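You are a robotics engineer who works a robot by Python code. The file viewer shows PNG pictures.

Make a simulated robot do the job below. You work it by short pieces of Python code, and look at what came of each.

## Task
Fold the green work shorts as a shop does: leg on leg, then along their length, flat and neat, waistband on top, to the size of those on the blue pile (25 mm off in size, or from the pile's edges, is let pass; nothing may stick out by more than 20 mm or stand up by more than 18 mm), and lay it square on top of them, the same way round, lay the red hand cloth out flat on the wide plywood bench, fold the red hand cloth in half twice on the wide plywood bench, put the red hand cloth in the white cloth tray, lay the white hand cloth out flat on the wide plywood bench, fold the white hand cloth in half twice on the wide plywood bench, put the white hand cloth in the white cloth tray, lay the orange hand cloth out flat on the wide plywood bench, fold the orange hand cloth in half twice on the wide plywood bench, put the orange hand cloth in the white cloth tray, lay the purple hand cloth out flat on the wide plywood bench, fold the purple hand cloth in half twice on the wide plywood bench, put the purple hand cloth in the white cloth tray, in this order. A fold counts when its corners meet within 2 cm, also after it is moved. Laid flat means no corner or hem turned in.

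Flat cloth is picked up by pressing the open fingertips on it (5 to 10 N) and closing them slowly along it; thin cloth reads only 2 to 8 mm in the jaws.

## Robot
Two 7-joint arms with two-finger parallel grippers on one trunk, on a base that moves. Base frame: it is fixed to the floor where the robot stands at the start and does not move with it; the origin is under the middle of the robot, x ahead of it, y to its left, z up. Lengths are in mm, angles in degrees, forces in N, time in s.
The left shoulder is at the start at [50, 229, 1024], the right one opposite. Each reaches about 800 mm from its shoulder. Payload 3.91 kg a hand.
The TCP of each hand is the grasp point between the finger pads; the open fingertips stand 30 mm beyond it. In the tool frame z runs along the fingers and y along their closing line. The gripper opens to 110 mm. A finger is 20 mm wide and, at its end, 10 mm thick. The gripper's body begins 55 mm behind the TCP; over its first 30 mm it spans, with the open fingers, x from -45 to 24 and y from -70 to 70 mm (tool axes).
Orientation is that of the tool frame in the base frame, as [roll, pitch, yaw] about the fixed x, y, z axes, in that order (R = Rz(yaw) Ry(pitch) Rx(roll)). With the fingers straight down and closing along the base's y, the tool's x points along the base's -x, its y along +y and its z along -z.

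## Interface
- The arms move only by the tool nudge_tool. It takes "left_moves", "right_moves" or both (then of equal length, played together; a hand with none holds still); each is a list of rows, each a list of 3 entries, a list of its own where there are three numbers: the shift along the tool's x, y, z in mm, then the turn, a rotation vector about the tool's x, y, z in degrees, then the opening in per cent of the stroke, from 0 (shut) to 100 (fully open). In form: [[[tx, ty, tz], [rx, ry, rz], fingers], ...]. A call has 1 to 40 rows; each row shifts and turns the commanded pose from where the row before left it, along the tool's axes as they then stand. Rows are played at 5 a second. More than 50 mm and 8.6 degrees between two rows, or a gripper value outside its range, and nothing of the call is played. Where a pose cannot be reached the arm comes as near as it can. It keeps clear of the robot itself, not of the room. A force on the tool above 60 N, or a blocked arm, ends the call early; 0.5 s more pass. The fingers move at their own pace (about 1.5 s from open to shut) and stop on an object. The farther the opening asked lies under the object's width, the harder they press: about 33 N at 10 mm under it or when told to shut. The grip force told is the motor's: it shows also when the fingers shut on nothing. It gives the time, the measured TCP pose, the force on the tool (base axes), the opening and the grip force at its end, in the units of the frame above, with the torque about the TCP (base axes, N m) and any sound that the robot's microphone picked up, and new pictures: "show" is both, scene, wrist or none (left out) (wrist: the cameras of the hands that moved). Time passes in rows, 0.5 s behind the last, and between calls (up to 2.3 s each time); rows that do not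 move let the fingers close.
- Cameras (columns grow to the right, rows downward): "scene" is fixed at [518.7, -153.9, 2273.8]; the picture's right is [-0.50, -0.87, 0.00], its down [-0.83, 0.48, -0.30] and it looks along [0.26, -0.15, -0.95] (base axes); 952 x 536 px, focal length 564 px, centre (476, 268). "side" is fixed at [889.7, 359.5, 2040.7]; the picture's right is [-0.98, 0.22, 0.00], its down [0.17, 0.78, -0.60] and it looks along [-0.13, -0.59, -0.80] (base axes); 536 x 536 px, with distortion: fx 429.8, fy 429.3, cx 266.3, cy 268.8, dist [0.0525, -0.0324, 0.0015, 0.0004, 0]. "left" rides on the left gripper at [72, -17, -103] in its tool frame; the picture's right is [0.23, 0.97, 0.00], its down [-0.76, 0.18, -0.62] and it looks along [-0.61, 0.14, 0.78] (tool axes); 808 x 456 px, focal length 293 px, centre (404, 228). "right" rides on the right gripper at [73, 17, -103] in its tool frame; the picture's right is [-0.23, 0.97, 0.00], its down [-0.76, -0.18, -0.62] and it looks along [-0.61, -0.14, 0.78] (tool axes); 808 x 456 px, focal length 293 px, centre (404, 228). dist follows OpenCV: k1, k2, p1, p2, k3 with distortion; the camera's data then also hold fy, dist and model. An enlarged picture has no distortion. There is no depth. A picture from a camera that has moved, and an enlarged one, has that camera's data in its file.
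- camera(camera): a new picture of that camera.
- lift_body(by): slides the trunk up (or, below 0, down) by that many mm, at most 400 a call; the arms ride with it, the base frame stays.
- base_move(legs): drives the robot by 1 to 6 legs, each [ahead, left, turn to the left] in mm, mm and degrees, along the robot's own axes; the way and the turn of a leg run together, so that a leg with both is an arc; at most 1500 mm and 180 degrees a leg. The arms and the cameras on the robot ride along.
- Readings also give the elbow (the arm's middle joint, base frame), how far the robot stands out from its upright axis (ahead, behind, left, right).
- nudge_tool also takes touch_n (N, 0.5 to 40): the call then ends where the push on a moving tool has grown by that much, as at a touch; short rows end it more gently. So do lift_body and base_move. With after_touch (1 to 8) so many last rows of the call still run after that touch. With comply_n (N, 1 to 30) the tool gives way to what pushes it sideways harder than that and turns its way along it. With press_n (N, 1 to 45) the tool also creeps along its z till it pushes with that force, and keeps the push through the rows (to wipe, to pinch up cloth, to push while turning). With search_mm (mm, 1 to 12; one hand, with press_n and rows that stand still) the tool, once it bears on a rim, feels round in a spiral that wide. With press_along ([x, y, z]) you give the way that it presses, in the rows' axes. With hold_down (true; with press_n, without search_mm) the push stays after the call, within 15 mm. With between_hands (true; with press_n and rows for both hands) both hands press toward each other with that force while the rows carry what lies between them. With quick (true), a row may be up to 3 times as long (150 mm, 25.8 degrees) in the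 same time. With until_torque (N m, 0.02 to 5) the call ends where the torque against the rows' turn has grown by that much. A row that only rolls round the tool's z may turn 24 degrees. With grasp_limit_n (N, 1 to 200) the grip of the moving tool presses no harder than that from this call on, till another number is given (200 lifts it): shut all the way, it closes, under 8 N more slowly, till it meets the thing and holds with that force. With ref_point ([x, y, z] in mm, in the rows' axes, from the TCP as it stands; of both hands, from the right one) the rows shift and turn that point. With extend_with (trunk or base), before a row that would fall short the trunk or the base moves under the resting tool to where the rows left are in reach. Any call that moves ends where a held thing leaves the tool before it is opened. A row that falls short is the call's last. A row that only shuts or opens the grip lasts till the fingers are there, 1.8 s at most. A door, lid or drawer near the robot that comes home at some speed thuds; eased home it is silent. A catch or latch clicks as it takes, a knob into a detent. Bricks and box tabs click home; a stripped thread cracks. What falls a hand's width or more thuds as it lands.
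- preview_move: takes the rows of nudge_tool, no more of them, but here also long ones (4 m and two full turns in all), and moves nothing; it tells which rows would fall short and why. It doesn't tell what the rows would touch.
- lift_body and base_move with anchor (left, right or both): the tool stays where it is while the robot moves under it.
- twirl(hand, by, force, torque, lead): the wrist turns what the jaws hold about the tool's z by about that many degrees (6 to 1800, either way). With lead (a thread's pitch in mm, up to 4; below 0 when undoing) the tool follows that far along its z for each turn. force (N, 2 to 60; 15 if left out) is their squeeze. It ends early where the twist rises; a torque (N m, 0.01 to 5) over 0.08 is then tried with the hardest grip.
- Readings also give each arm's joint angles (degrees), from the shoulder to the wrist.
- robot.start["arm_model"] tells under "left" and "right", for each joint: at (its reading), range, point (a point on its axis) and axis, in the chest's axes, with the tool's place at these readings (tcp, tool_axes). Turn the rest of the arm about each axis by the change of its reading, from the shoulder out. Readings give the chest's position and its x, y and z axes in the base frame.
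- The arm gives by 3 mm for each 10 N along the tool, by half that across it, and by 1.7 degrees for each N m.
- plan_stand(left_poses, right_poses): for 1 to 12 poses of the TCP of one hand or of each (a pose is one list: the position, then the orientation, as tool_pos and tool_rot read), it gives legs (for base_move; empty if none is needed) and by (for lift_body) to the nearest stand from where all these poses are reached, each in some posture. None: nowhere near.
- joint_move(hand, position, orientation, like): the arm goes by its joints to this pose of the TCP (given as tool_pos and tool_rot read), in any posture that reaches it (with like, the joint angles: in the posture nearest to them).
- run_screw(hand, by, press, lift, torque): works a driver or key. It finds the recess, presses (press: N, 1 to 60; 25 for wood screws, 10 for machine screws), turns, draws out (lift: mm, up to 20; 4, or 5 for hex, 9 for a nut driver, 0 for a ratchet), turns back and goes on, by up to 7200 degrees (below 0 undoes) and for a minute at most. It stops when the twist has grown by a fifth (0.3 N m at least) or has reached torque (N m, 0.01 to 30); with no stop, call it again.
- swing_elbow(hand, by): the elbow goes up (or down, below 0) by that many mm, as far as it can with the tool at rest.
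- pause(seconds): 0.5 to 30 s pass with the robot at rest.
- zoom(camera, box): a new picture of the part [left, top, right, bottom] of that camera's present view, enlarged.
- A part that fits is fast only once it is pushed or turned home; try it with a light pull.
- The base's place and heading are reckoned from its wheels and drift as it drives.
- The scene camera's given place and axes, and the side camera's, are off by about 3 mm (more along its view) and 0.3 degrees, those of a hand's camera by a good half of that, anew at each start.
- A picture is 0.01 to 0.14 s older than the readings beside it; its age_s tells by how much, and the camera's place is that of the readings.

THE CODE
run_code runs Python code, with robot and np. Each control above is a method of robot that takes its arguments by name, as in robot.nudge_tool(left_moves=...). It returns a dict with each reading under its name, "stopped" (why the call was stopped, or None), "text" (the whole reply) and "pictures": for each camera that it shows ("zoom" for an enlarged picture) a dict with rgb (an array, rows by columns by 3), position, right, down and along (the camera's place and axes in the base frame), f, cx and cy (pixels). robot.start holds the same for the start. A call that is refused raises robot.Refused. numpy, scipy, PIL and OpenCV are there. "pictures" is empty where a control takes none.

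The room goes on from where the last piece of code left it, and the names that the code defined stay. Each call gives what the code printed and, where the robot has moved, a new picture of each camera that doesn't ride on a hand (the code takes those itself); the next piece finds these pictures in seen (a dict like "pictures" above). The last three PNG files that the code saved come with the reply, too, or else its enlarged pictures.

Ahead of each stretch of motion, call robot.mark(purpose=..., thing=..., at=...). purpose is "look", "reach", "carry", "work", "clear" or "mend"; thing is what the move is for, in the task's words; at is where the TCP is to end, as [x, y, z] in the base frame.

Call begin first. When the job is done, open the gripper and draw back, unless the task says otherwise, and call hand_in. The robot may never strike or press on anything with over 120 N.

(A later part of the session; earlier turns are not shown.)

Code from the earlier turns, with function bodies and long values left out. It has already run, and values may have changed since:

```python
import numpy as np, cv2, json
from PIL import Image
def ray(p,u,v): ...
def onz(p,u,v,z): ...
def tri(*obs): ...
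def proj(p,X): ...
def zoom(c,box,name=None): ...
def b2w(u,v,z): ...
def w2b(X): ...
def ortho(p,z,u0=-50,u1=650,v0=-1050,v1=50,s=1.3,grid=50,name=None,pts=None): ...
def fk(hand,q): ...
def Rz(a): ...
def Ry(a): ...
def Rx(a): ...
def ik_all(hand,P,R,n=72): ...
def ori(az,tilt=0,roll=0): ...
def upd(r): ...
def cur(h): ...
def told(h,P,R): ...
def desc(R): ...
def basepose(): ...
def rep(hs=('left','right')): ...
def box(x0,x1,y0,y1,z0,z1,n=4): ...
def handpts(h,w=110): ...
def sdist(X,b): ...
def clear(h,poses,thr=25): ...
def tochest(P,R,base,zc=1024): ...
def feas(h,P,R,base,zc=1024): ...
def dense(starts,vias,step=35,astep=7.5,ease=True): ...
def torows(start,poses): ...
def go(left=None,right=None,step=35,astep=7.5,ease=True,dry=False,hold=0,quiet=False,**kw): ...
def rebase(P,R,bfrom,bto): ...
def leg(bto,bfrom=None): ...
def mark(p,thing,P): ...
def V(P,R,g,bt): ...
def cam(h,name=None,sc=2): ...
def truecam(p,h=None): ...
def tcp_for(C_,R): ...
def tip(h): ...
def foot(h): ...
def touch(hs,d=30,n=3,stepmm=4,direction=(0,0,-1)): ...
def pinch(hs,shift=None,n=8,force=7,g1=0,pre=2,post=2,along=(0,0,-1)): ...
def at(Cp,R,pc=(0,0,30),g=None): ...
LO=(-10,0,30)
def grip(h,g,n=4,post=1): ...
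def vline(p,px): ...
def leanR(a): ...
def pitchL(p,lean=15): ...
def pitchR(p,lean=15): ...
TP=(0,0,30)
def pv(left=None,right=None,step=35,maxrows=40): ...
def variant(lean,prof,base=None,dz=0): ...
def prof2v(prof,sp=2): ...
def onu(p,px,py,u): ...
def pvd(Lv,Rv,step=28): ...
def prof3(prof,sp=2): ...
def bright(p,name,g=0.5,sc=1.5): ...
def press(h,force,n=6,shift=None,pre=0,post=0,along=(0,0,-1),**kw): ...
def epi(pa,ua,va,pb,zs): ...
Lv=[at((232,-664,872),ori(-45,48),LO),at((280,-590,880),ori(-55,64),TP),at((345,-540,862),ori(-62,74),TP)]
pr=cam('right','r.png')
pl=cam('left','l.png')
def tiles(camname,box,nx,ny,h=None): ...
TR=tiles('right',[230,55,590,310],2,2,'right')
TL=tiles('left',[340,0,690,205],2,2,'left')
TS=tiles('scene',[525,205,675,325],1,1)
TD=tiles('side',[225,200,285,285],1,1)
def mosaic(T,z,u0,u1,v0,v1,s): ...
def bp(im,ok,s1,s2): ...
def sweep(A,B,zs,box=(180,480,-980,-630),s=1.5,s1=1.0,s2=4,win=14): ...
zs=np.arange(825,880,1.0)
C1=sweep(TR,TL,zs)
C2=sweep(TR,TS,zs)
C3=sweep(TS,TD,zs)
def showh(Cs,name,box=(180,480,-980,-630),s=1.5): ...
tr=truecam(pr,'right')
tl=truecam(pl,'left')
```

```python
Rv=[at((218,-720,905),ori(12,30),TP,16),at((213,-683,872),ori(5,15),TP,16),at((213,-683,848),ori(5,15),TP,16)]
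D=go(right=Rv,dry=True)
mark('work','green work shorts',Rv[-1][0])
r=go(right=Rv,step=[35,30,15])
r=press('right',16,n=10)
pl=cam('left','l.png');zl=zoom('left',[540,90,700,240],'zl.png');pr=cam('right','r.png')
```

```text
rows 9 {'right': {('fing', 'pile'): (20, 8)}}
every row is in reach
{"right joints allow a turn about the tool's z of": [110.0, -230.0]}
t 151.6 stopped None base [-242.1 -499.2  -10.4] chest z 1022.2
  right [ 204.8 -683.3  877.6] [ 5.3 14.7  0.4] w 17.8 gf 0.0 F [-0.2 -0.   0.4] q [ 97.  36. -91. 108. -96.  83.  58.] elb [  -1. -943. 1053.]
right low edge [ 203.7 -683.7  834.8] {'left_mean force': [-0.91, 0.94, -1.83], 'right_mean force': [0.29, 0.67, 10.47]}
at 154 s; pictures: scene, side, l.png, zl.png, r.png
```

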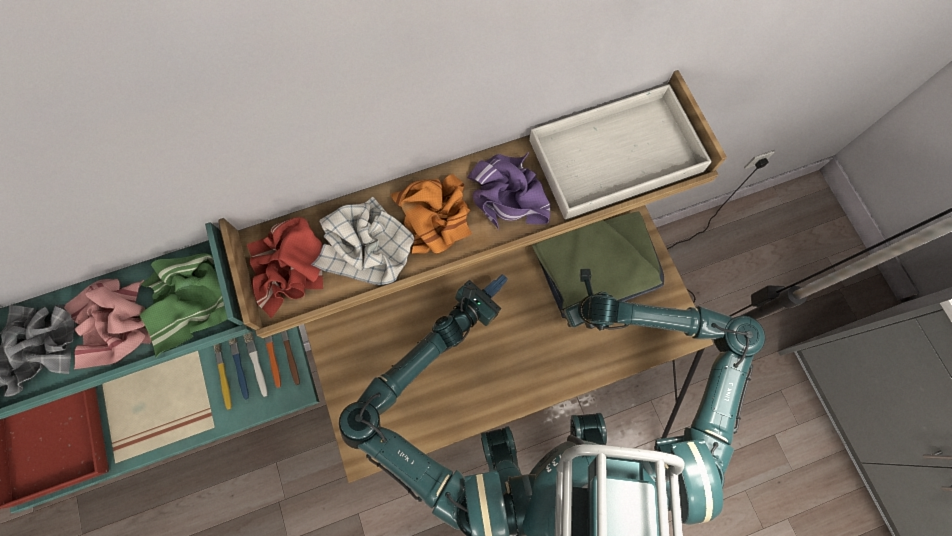

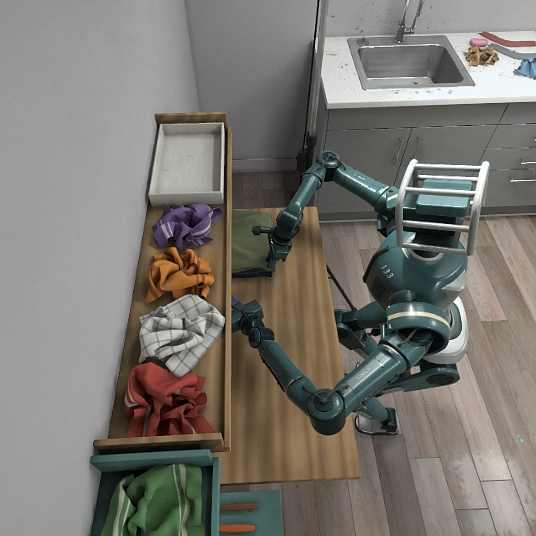

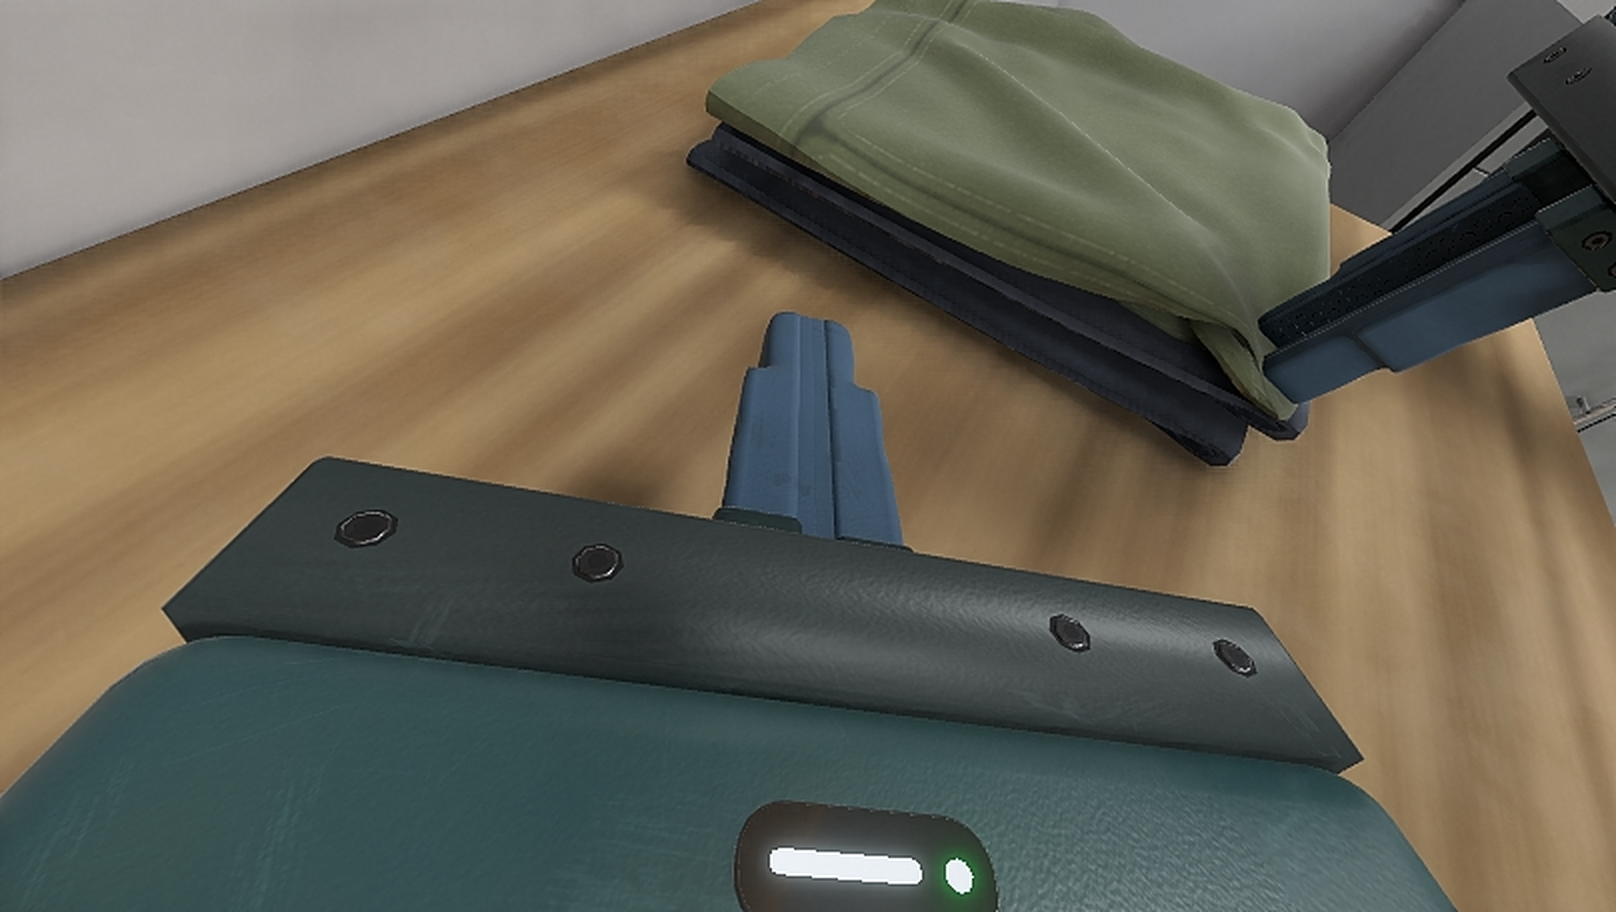

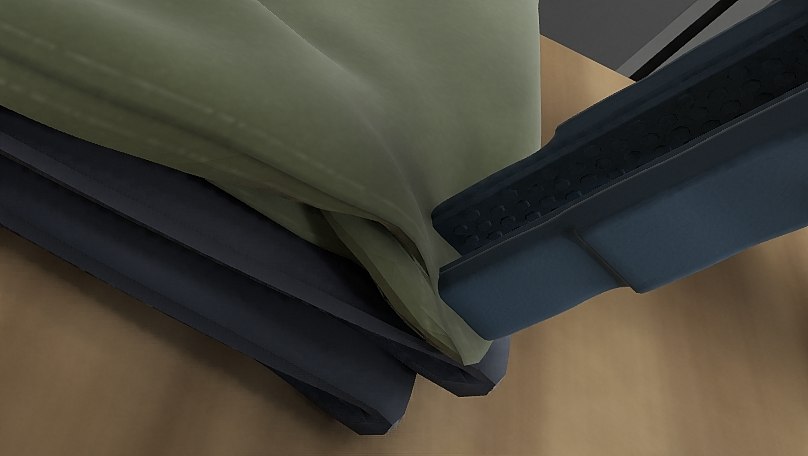

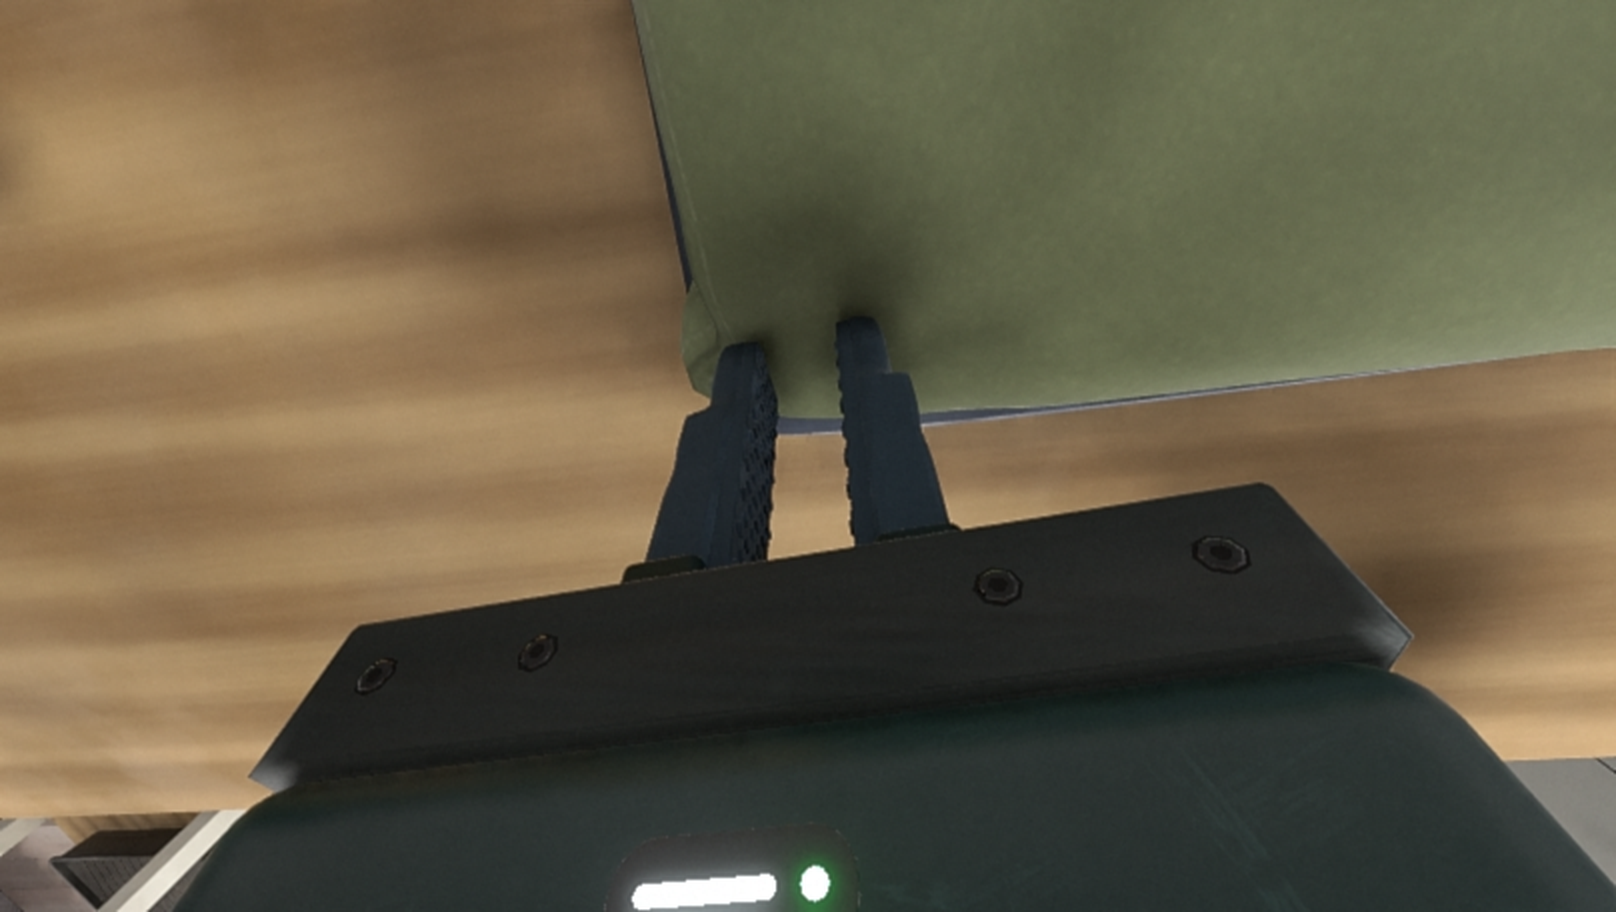

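```python
r=upd(robot.pause(seconds=3));rep(['right'])
Rv=[at((213,-683,880),ori(5,15),TP,16),at((205,-720,935),ori(5,25),TP,16)]
mark('clear','green work shorts',Rv[-1][0])
r=go(right=Rv,step=[25,35],hold=3)
pl=cam('left','l.png');zl=zoom('left',[540,90,700,240],'zl.png');pr=cam('right','r.png')
```

```text
t 156.7 stopped None base [-242.1 -499.2  -10.4] chest z 1022.3
  right [ 205.4 -683.6  866.4] [ 4.6 15.4 -0.4] w 17.8 gf 0.0 F [-0.4  1.  15. ] q [ 95.  36. -91. 109. -98.  82.  58.] elb [  -2. -944. 1046.]
{'left_mean force': [-0.96, 0.71, -2.07], 'right_mean force': [-0.24, 0.0, 0.0], "right joints allow a turn about the tool's z of": [110.0, -220.0]}
t 158.4 stopped None base [-242.1 -499.2  -10.4] chest z 1022.4
  right [ 193.1 -721.8  953.9] [ 5.5 24.4  0.4] w 17.8 gf 0.0 F [-0.1 -0.1  0.1] q [102.  46. -84. 116. -96.  85.  56.] elb [ -45. -978. 1074.]
at 158 s; pictures: scene, side, l.png, zl.png, r.png
```

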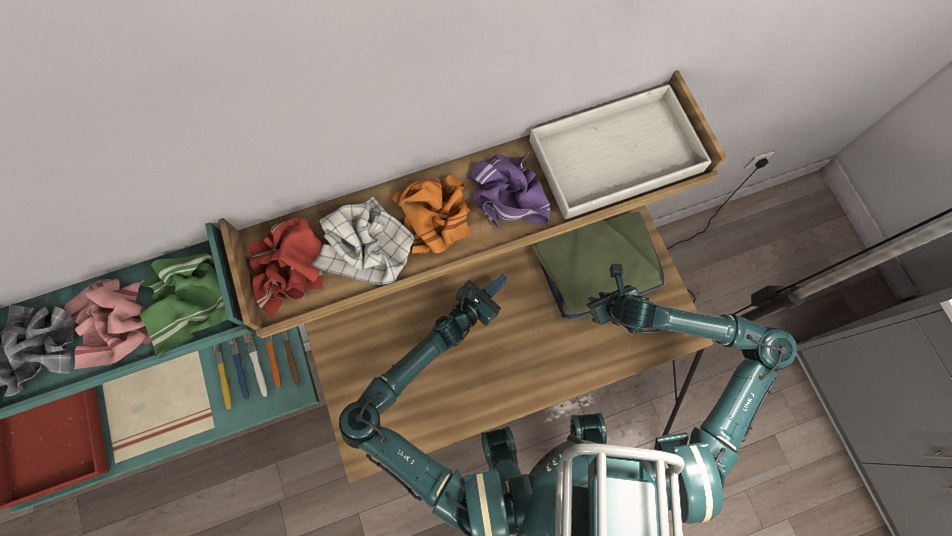

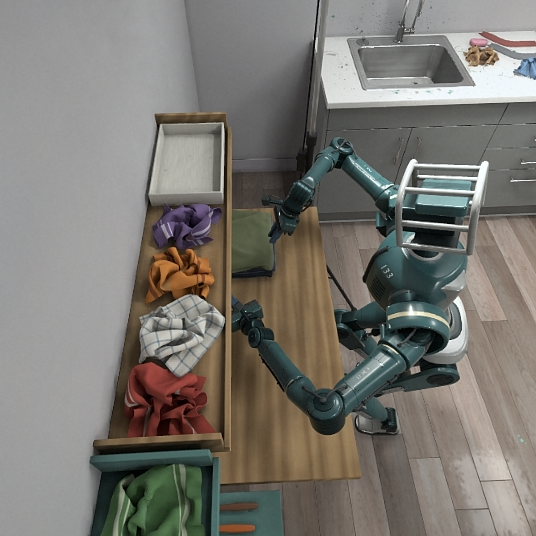

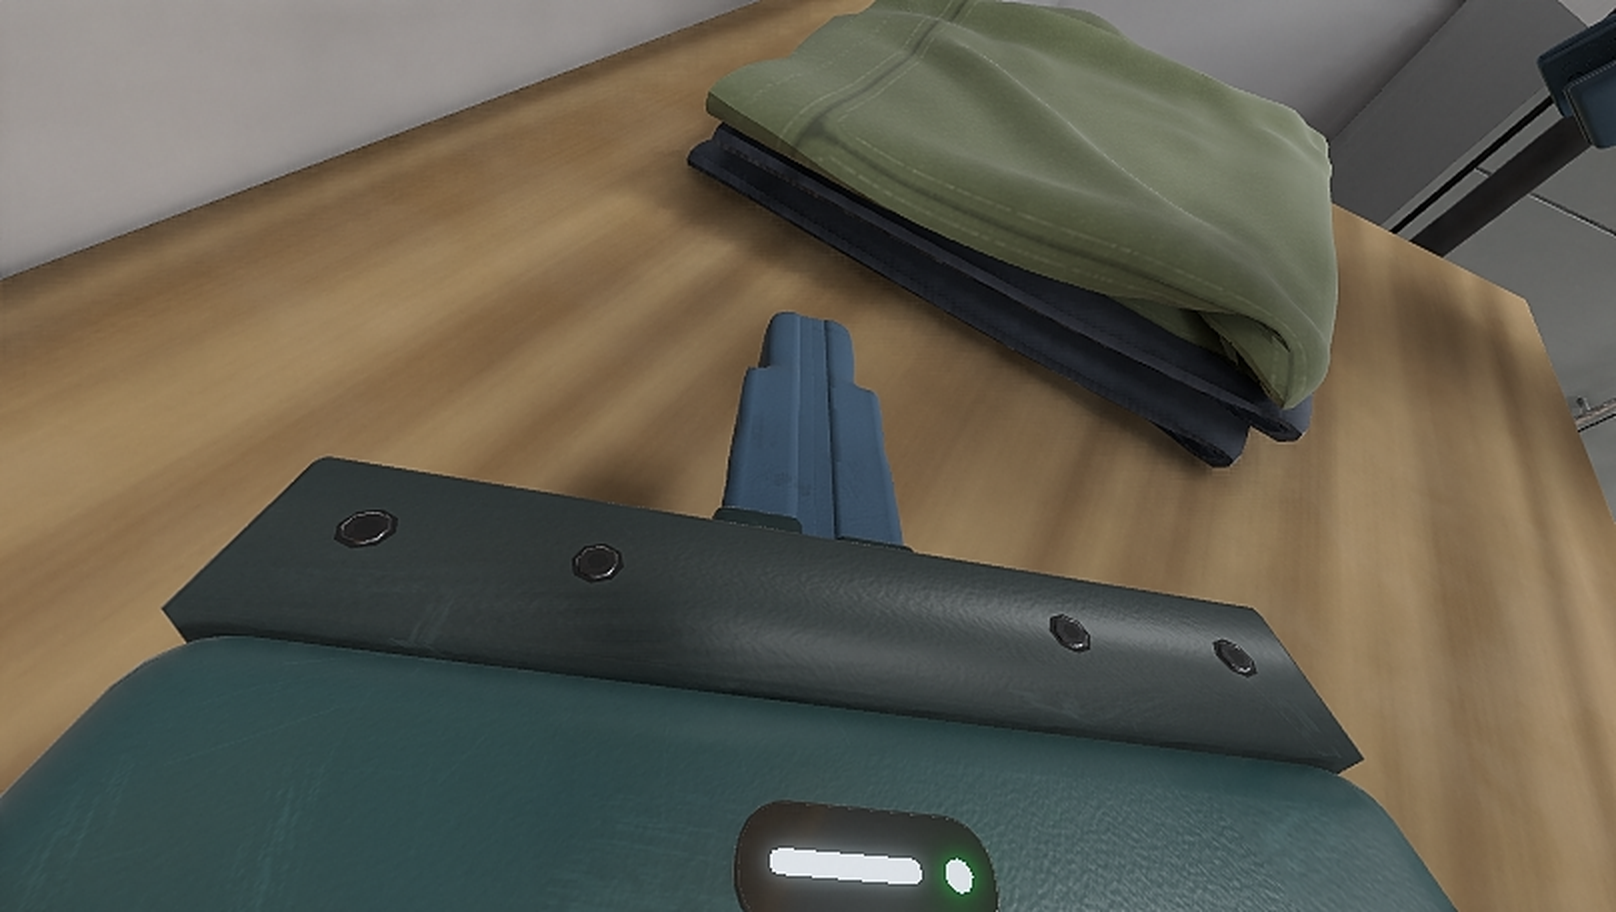

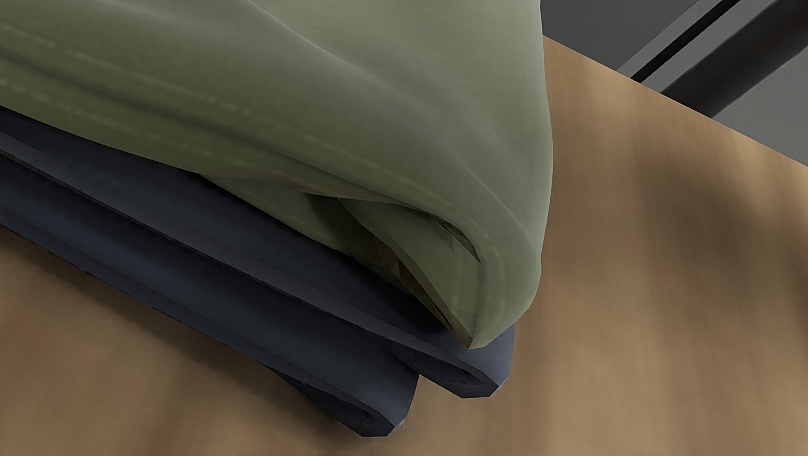

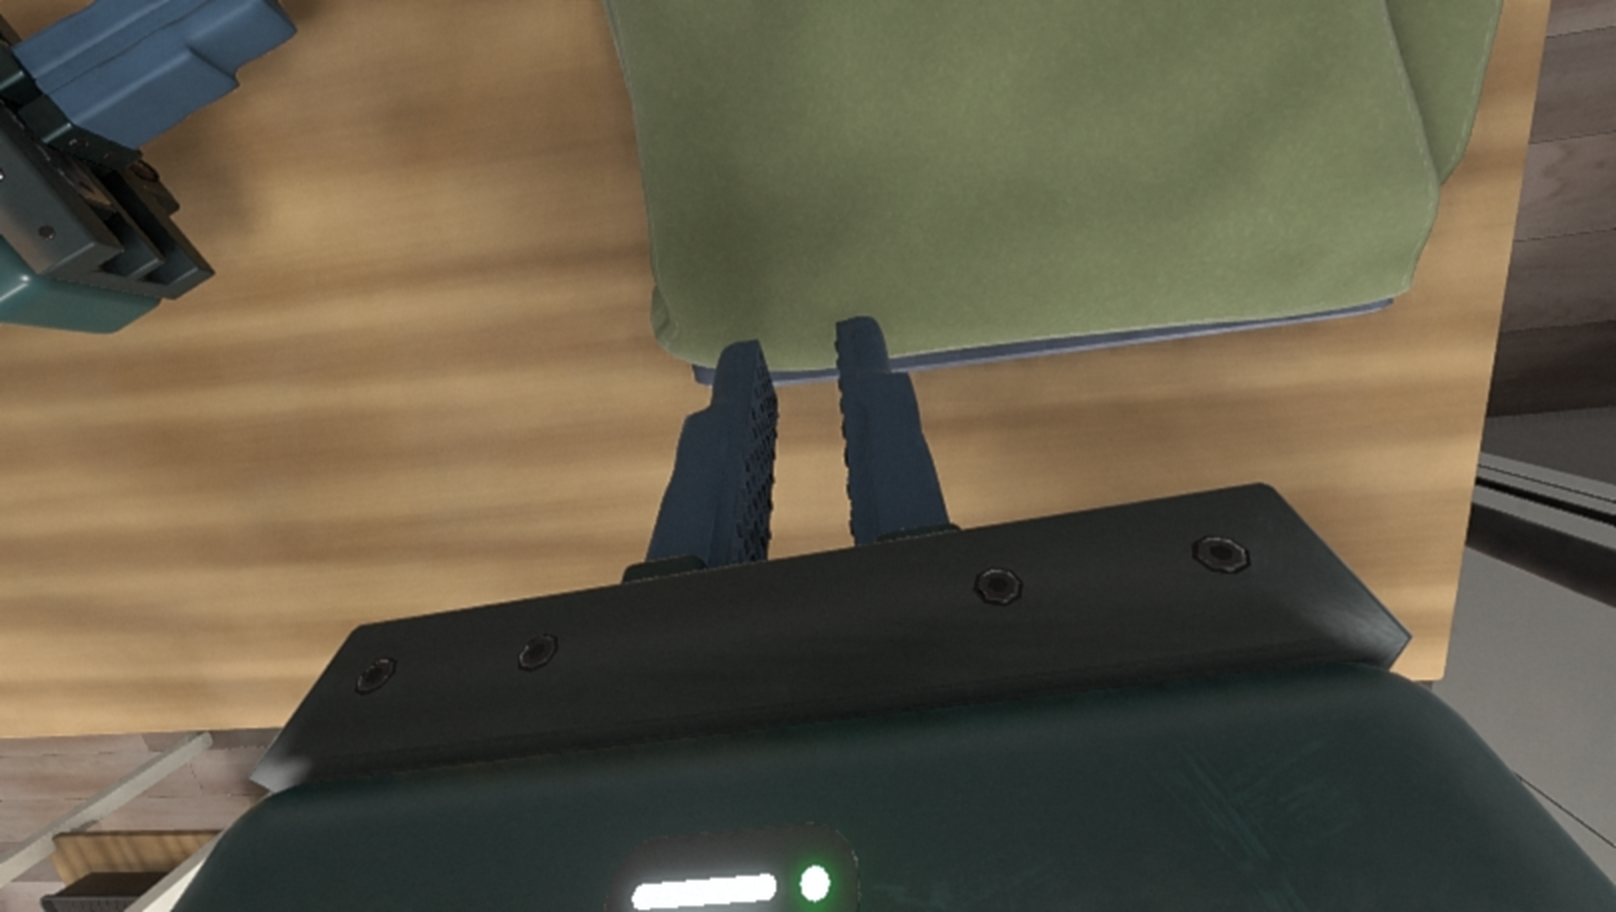

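```python
TR2=tiles('right',[300,0,760,200],3,2,'right')
TL2=tiles('left',[340,0,690,215],2,2,'left')
TD2=tiles('side',[225,200,285,285],1,1)
C1=sweep(TR2,TL2,zs,win=12);C2=sweep(TR2,TD2,zs,win=12);C3=sweep(TR2,TR,zs,win=12)
showh([C1,C2,C3],'h.png')
Image.fromarray(np.hstack([mosaic(T,850,180,480,-980,-630,1.5)[0] for T in (TR2,TL2,TD2)]).astype(np.uint8)).save('m.png')
```

```text
at 158 s; pictures: h.png, m.png
```

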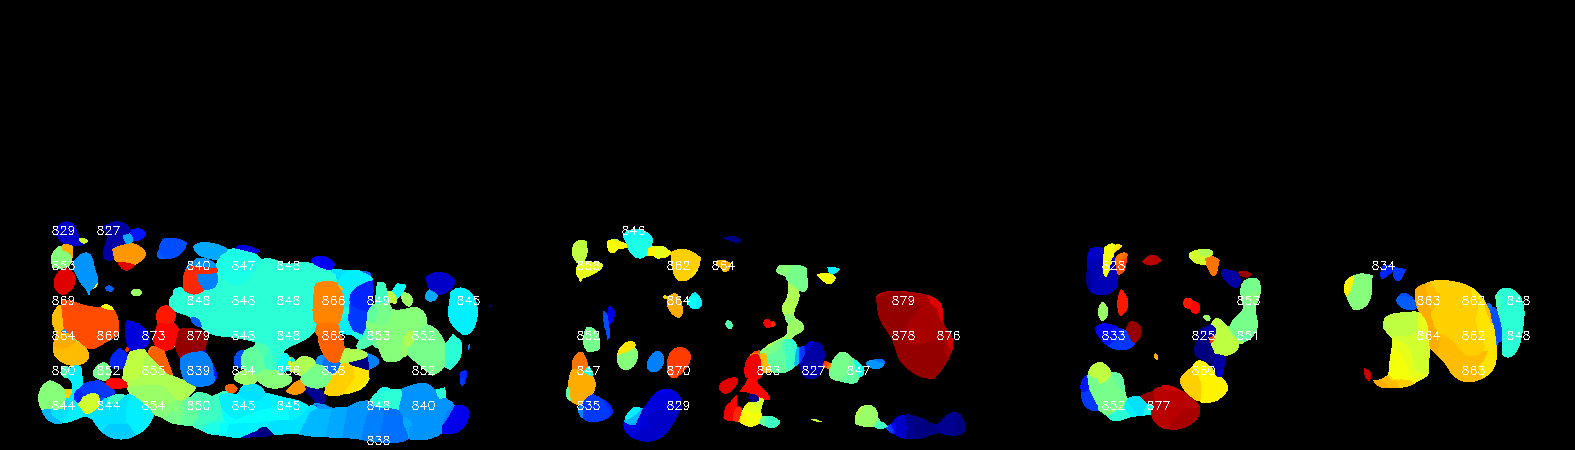

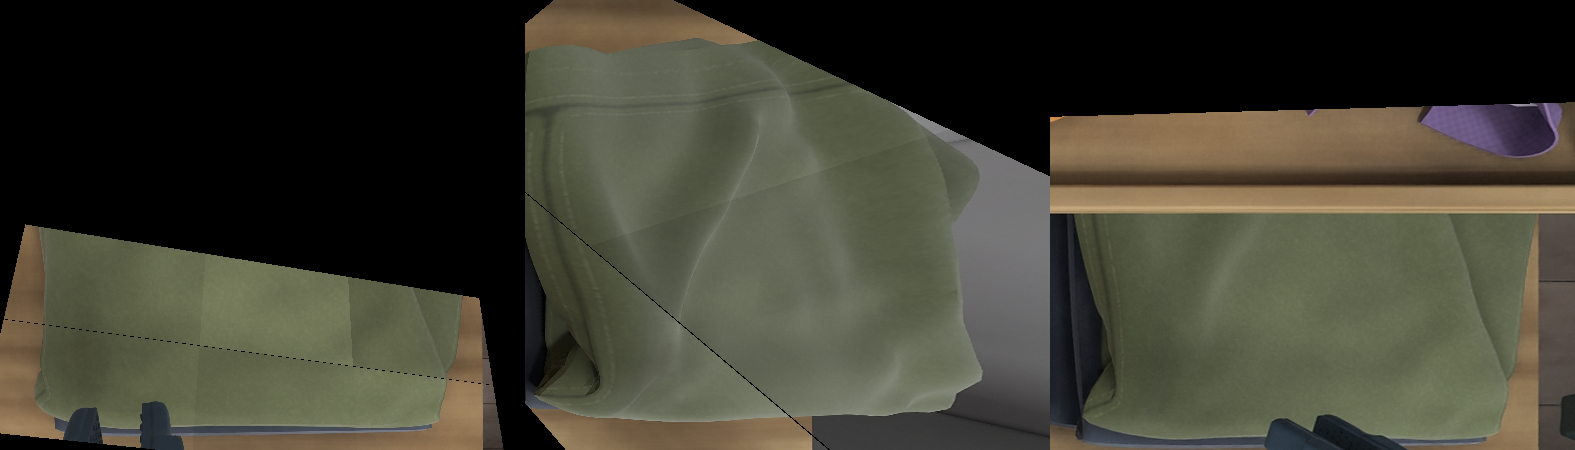

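```python
zl=zoom('left',[545,120,685,225]);Image.fromarray(np.clip((zl['rgb']/255.)**0.55*255,0,255).astype(np.uint8)).resize((1616,912),Image.LANCZOS).save('zl.png')
zs_=zoom('side',[240,245,285,285]);Image.fromarray(np.clip((zs_['rgb']/255.)**0.6*255,0,255).astype(np.uint8)).resize((1072,1072),Image.LANCZOS).save('zs.png')
zc=zoom('scene',[530,260,610,325]);Image.fromarray(np.clip((zc['rgb']/255.)**0.6*255,0,255).astype(np.uint8)).save('zc.png')
```

```text
at 158 s; pictures: zl.png, zs.png, zc.png
```

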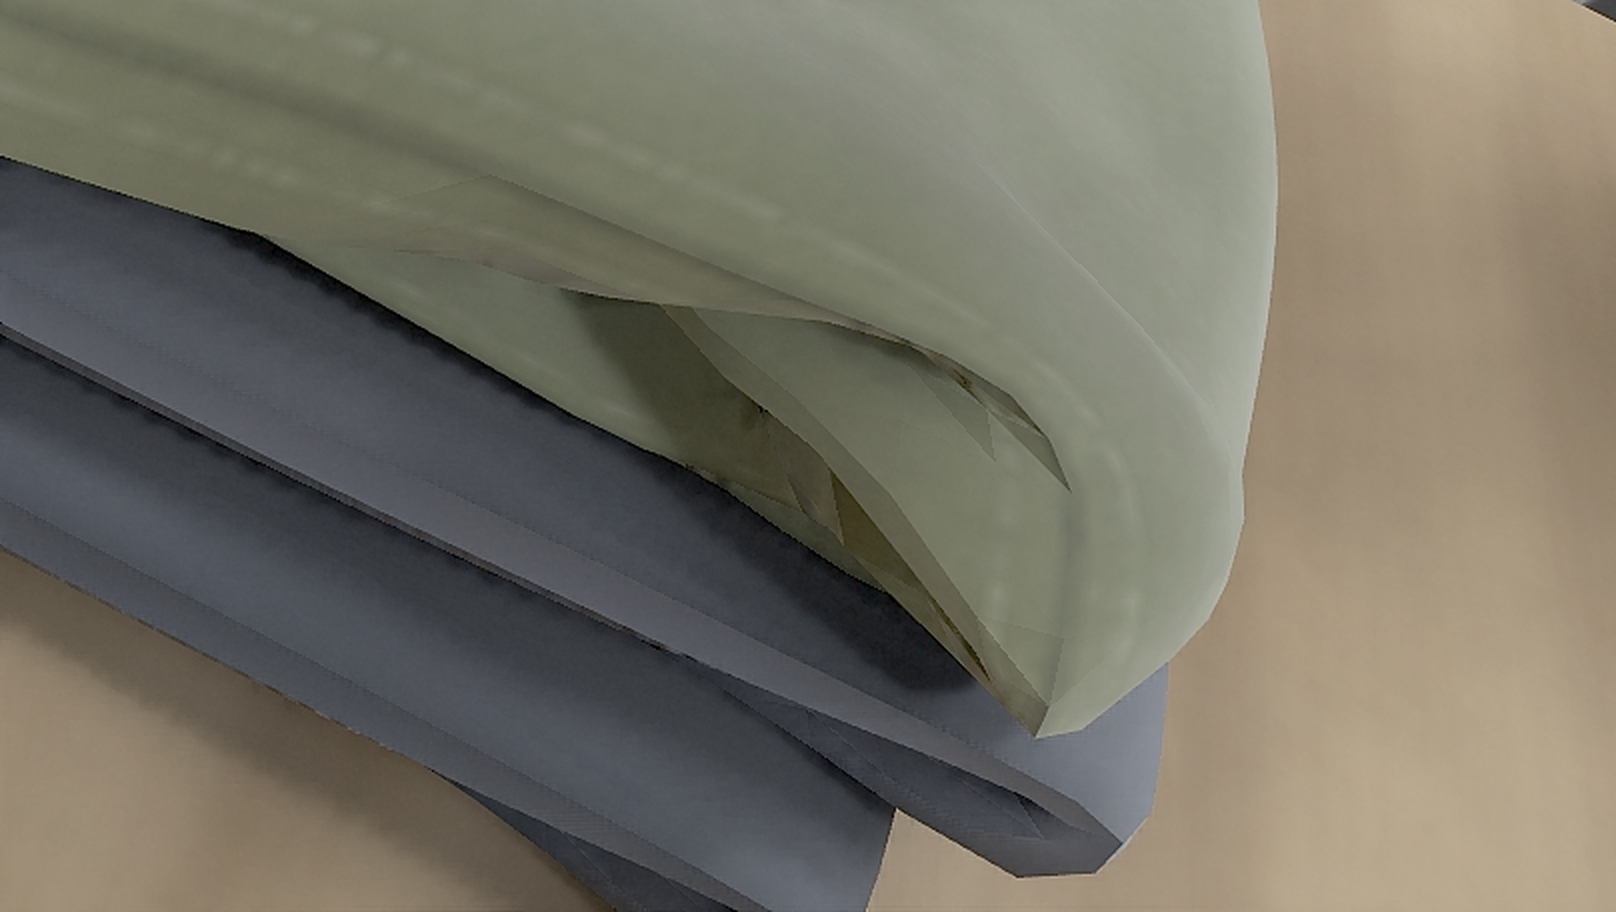

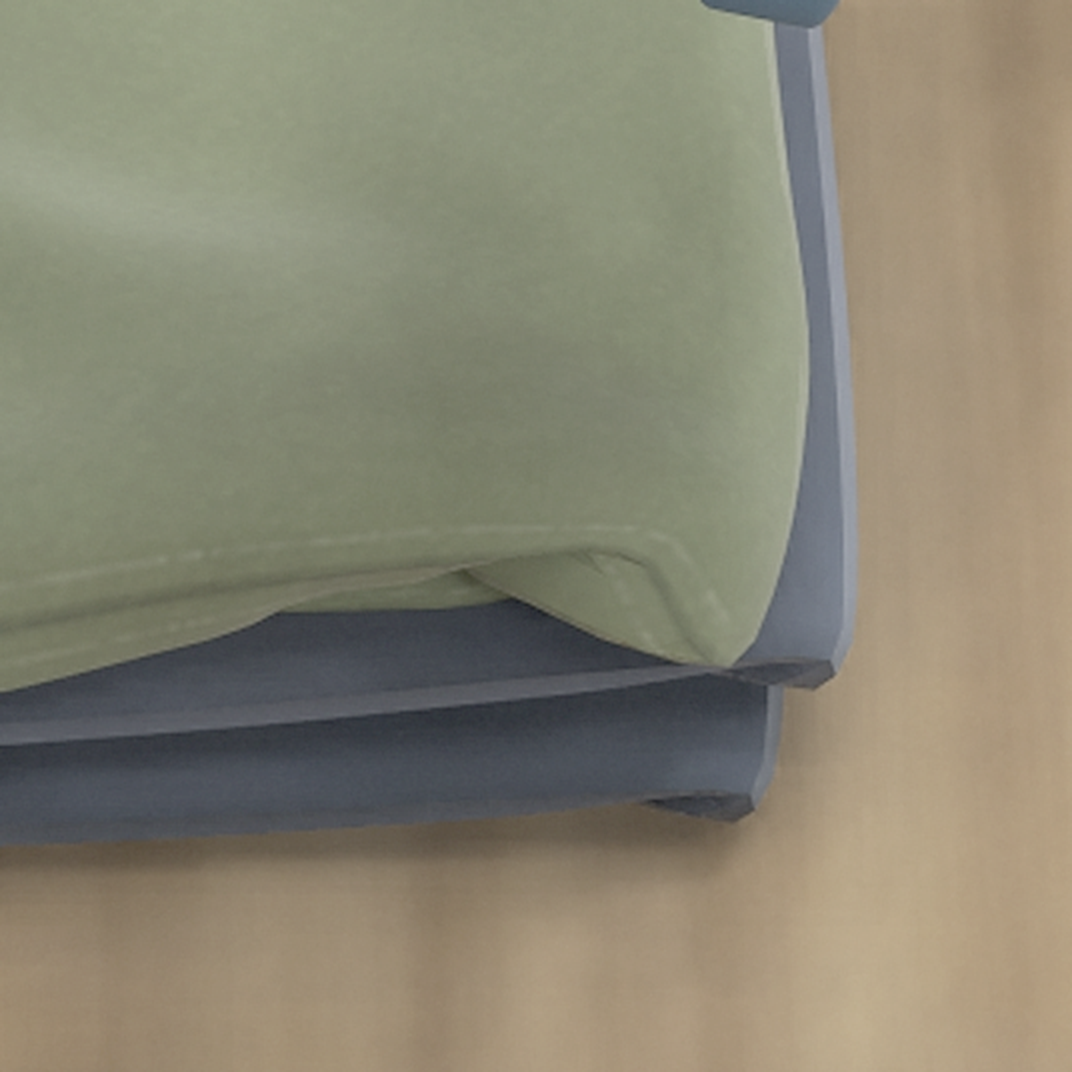

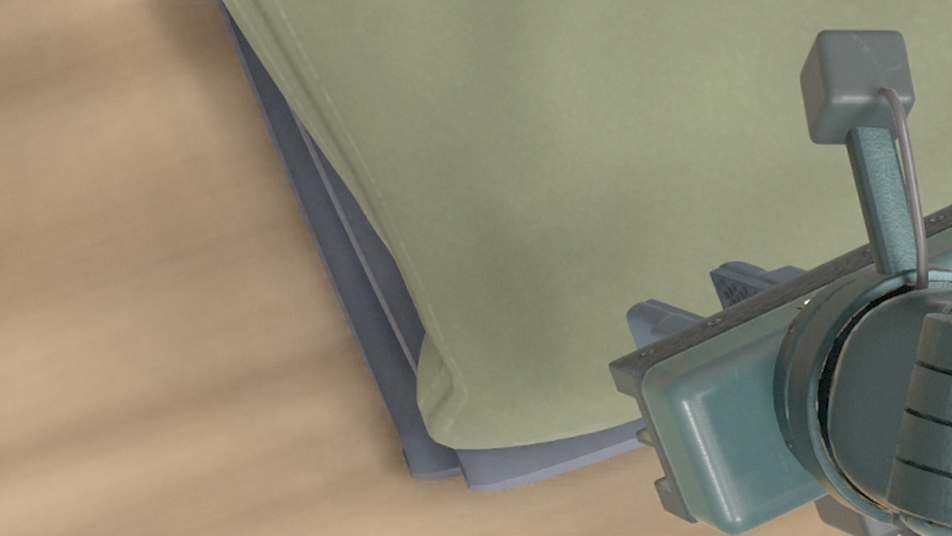

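```python
zlt=truecam(zl,'left')
zr=zoom('right',[300,100,420,200]);zrt=truecam(zr,'right')
Image.fromarray(np.clip((zr['rgb']/255.)**0.6*255,0,255).astype(np.uint8)).resize((1616,912),Image.LANCZOS).save('zr.png')
print('pile corner',[ (w2b(X),e) for X,e in [tri((zlt,1120/2,842/2),(zs_,838/2,672/2)),tri((zlt,1120/2,842/2),(zc,470,487)),tri((zs_,838/2,672/2),(zc,470,487))]])
print('green tip',[ (w2b(X),e) for X,e in [tri((zlt,1038/2,735/2),(zs_,728/2,667/2)),tri((zlt,1038/2,735/2),(zc,430,432))]])
# stitch line: ray-curve intersection
def curve_tri(pa,A,pb,B):
    B=np.array(B,float);Bd=np.vstack([np.linspace(B[i],B[i+1],40) for i in range(len(B)-1)])
    for a in A:
        best=min(((sum(e),X) for X,e in (tri((pa,*a),(pb,*b)) for b in Bd)),key=lambda t:t[0])
        print(a,w2b(best[1]).round(1),round(best[0],1))
A=[(300/2,15/2),(370/2,45/2),(570/2,127/2),(750/2,205/2),(980/2,322/2),(1090/2,415/2)]
print('scene');curve_tri(zlt,A,zc,[(272,5),(320,75),(370,170),(400,255),(440,330),(468,385),(465,405)])
print('side');curve_tri(zlt,A,zs_,[(0,292),(95,277),(210,265),(300,263),(325,267),(345,285)])
```

```text
pile corner [(array([ 186.3, -671.2,  823.3]), [1.8, 1.8]), (array([ 190.9, -662.9,  828.8]), [1.4, 1.4]), (array([ 187.2, -659.4,  837.9]), [1.3, 1.3])]
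green tip [(array([ 202.5, -665.1,  832.5]), [0.8, 0.8]), (array([ 208.6, -654.4,  839.4]), [0.3, 0.3])]
scene
(150.0, 7.5) [ 289.7 -665.8  855.9] 0.0
(185.0, 22.5) [ 283.7 -665.2  856.7] 0.2
(285.0, 63.5) [ 267.5 -663.6  859.3] 0.0
(375.0, 102.5) [ 253.  -663.7  860.6] 0.0
(490.0, 161.0) [ 233.5 -665.4  860.3] 0.2
(545.0, 207.5) [ 221.6 -667.   857.4] 0.2
side
(150.0, 7.5) [ 289.1 -672.4  852.7] 0.2
(185.0, 22.5) [ 283.1 -672.8  853.2] 0.4
(285.0, 63.5) [ 265.7 -673.3  854.8] 0.0
(375.0, 102.5) [ 250.2 -673.9  855.9] 0.2
(490.0, 161.0) [ 230.6 -673.2  856.6] 0.2
(545.0, 207.5) [ 218.4 -674.8  853.7] 0.0
at 158 s; pictures: zr.png
```

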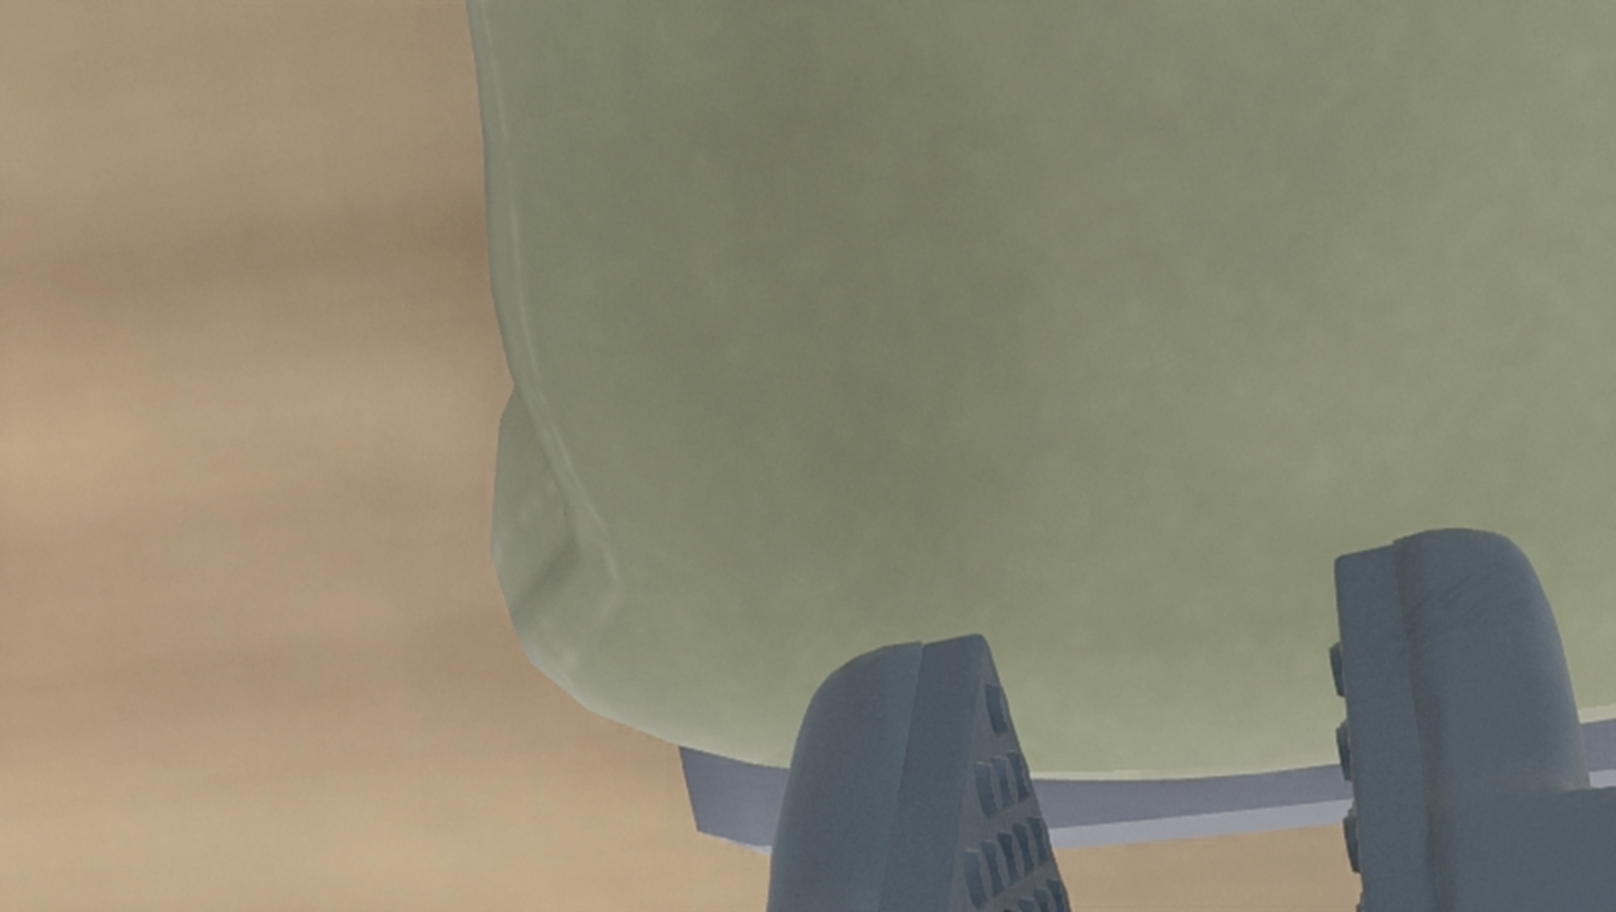

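```python
Rv=[at((243,-690,885),ori(5,10),TP,14),at((246,-686,852),ori(3,3),TP,14)]
mark('work','green work shorts',Rv[-1][0])
r=go(right=Rv,step=[35,18],quiet=True)
r=press('right',22,n=20)
pl=cam('left');zl=zoom('left',[545,120,685,225]);Image.fromarray(np.clip((zl['rgb']/255.)**0.55*255,0,255).astype(np.uint8)).save('zl0.png')
Rv=[at((246,-686,885),ori(3,3),TP,14),at((215,-740,940),ori(5,35),TP,14)]
mark('clear','green work shorts',Rv[-1][0])
r=go(right=Rv,step=[25,35])
pl=cam('left','l.png');zl=zoom('left',[545,120,685,225]);Image.fromarray(np.clip((zl['rgb']/255.)**0.55*255,0,255).astype(np.uint8)).resize((1616,912),Image.LANCZOS).save('zl.png')
```

```text
{"right joints allow a turn about the tool's z of": [120.0, -220.0]}
right low edge [ 236.4 -686.2  840.7] {'left_mean force': [-1.07, 1.04, -1.78], 'right_mean force': [-2.16, -1.12, 18.61]}
{"right joints allow a turn about the tool's z of": [120.0, -230.0]}
t 166.4 stopped None base [-242.1 -499.2  -10.4] chest z 1022.4
  right [ 198.  -740.7  954.4] [ 4.5 34.6 -0.3] w 14.8 gf 0.0 F [-0.1 -0.   0.3] q [ 100.   52.  -84.  122. -106.   79.   57.] elb [ -70. -997. 1061.]
at 166 s; pictures: scene, side, zl0.png, l.png, zl.png
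```

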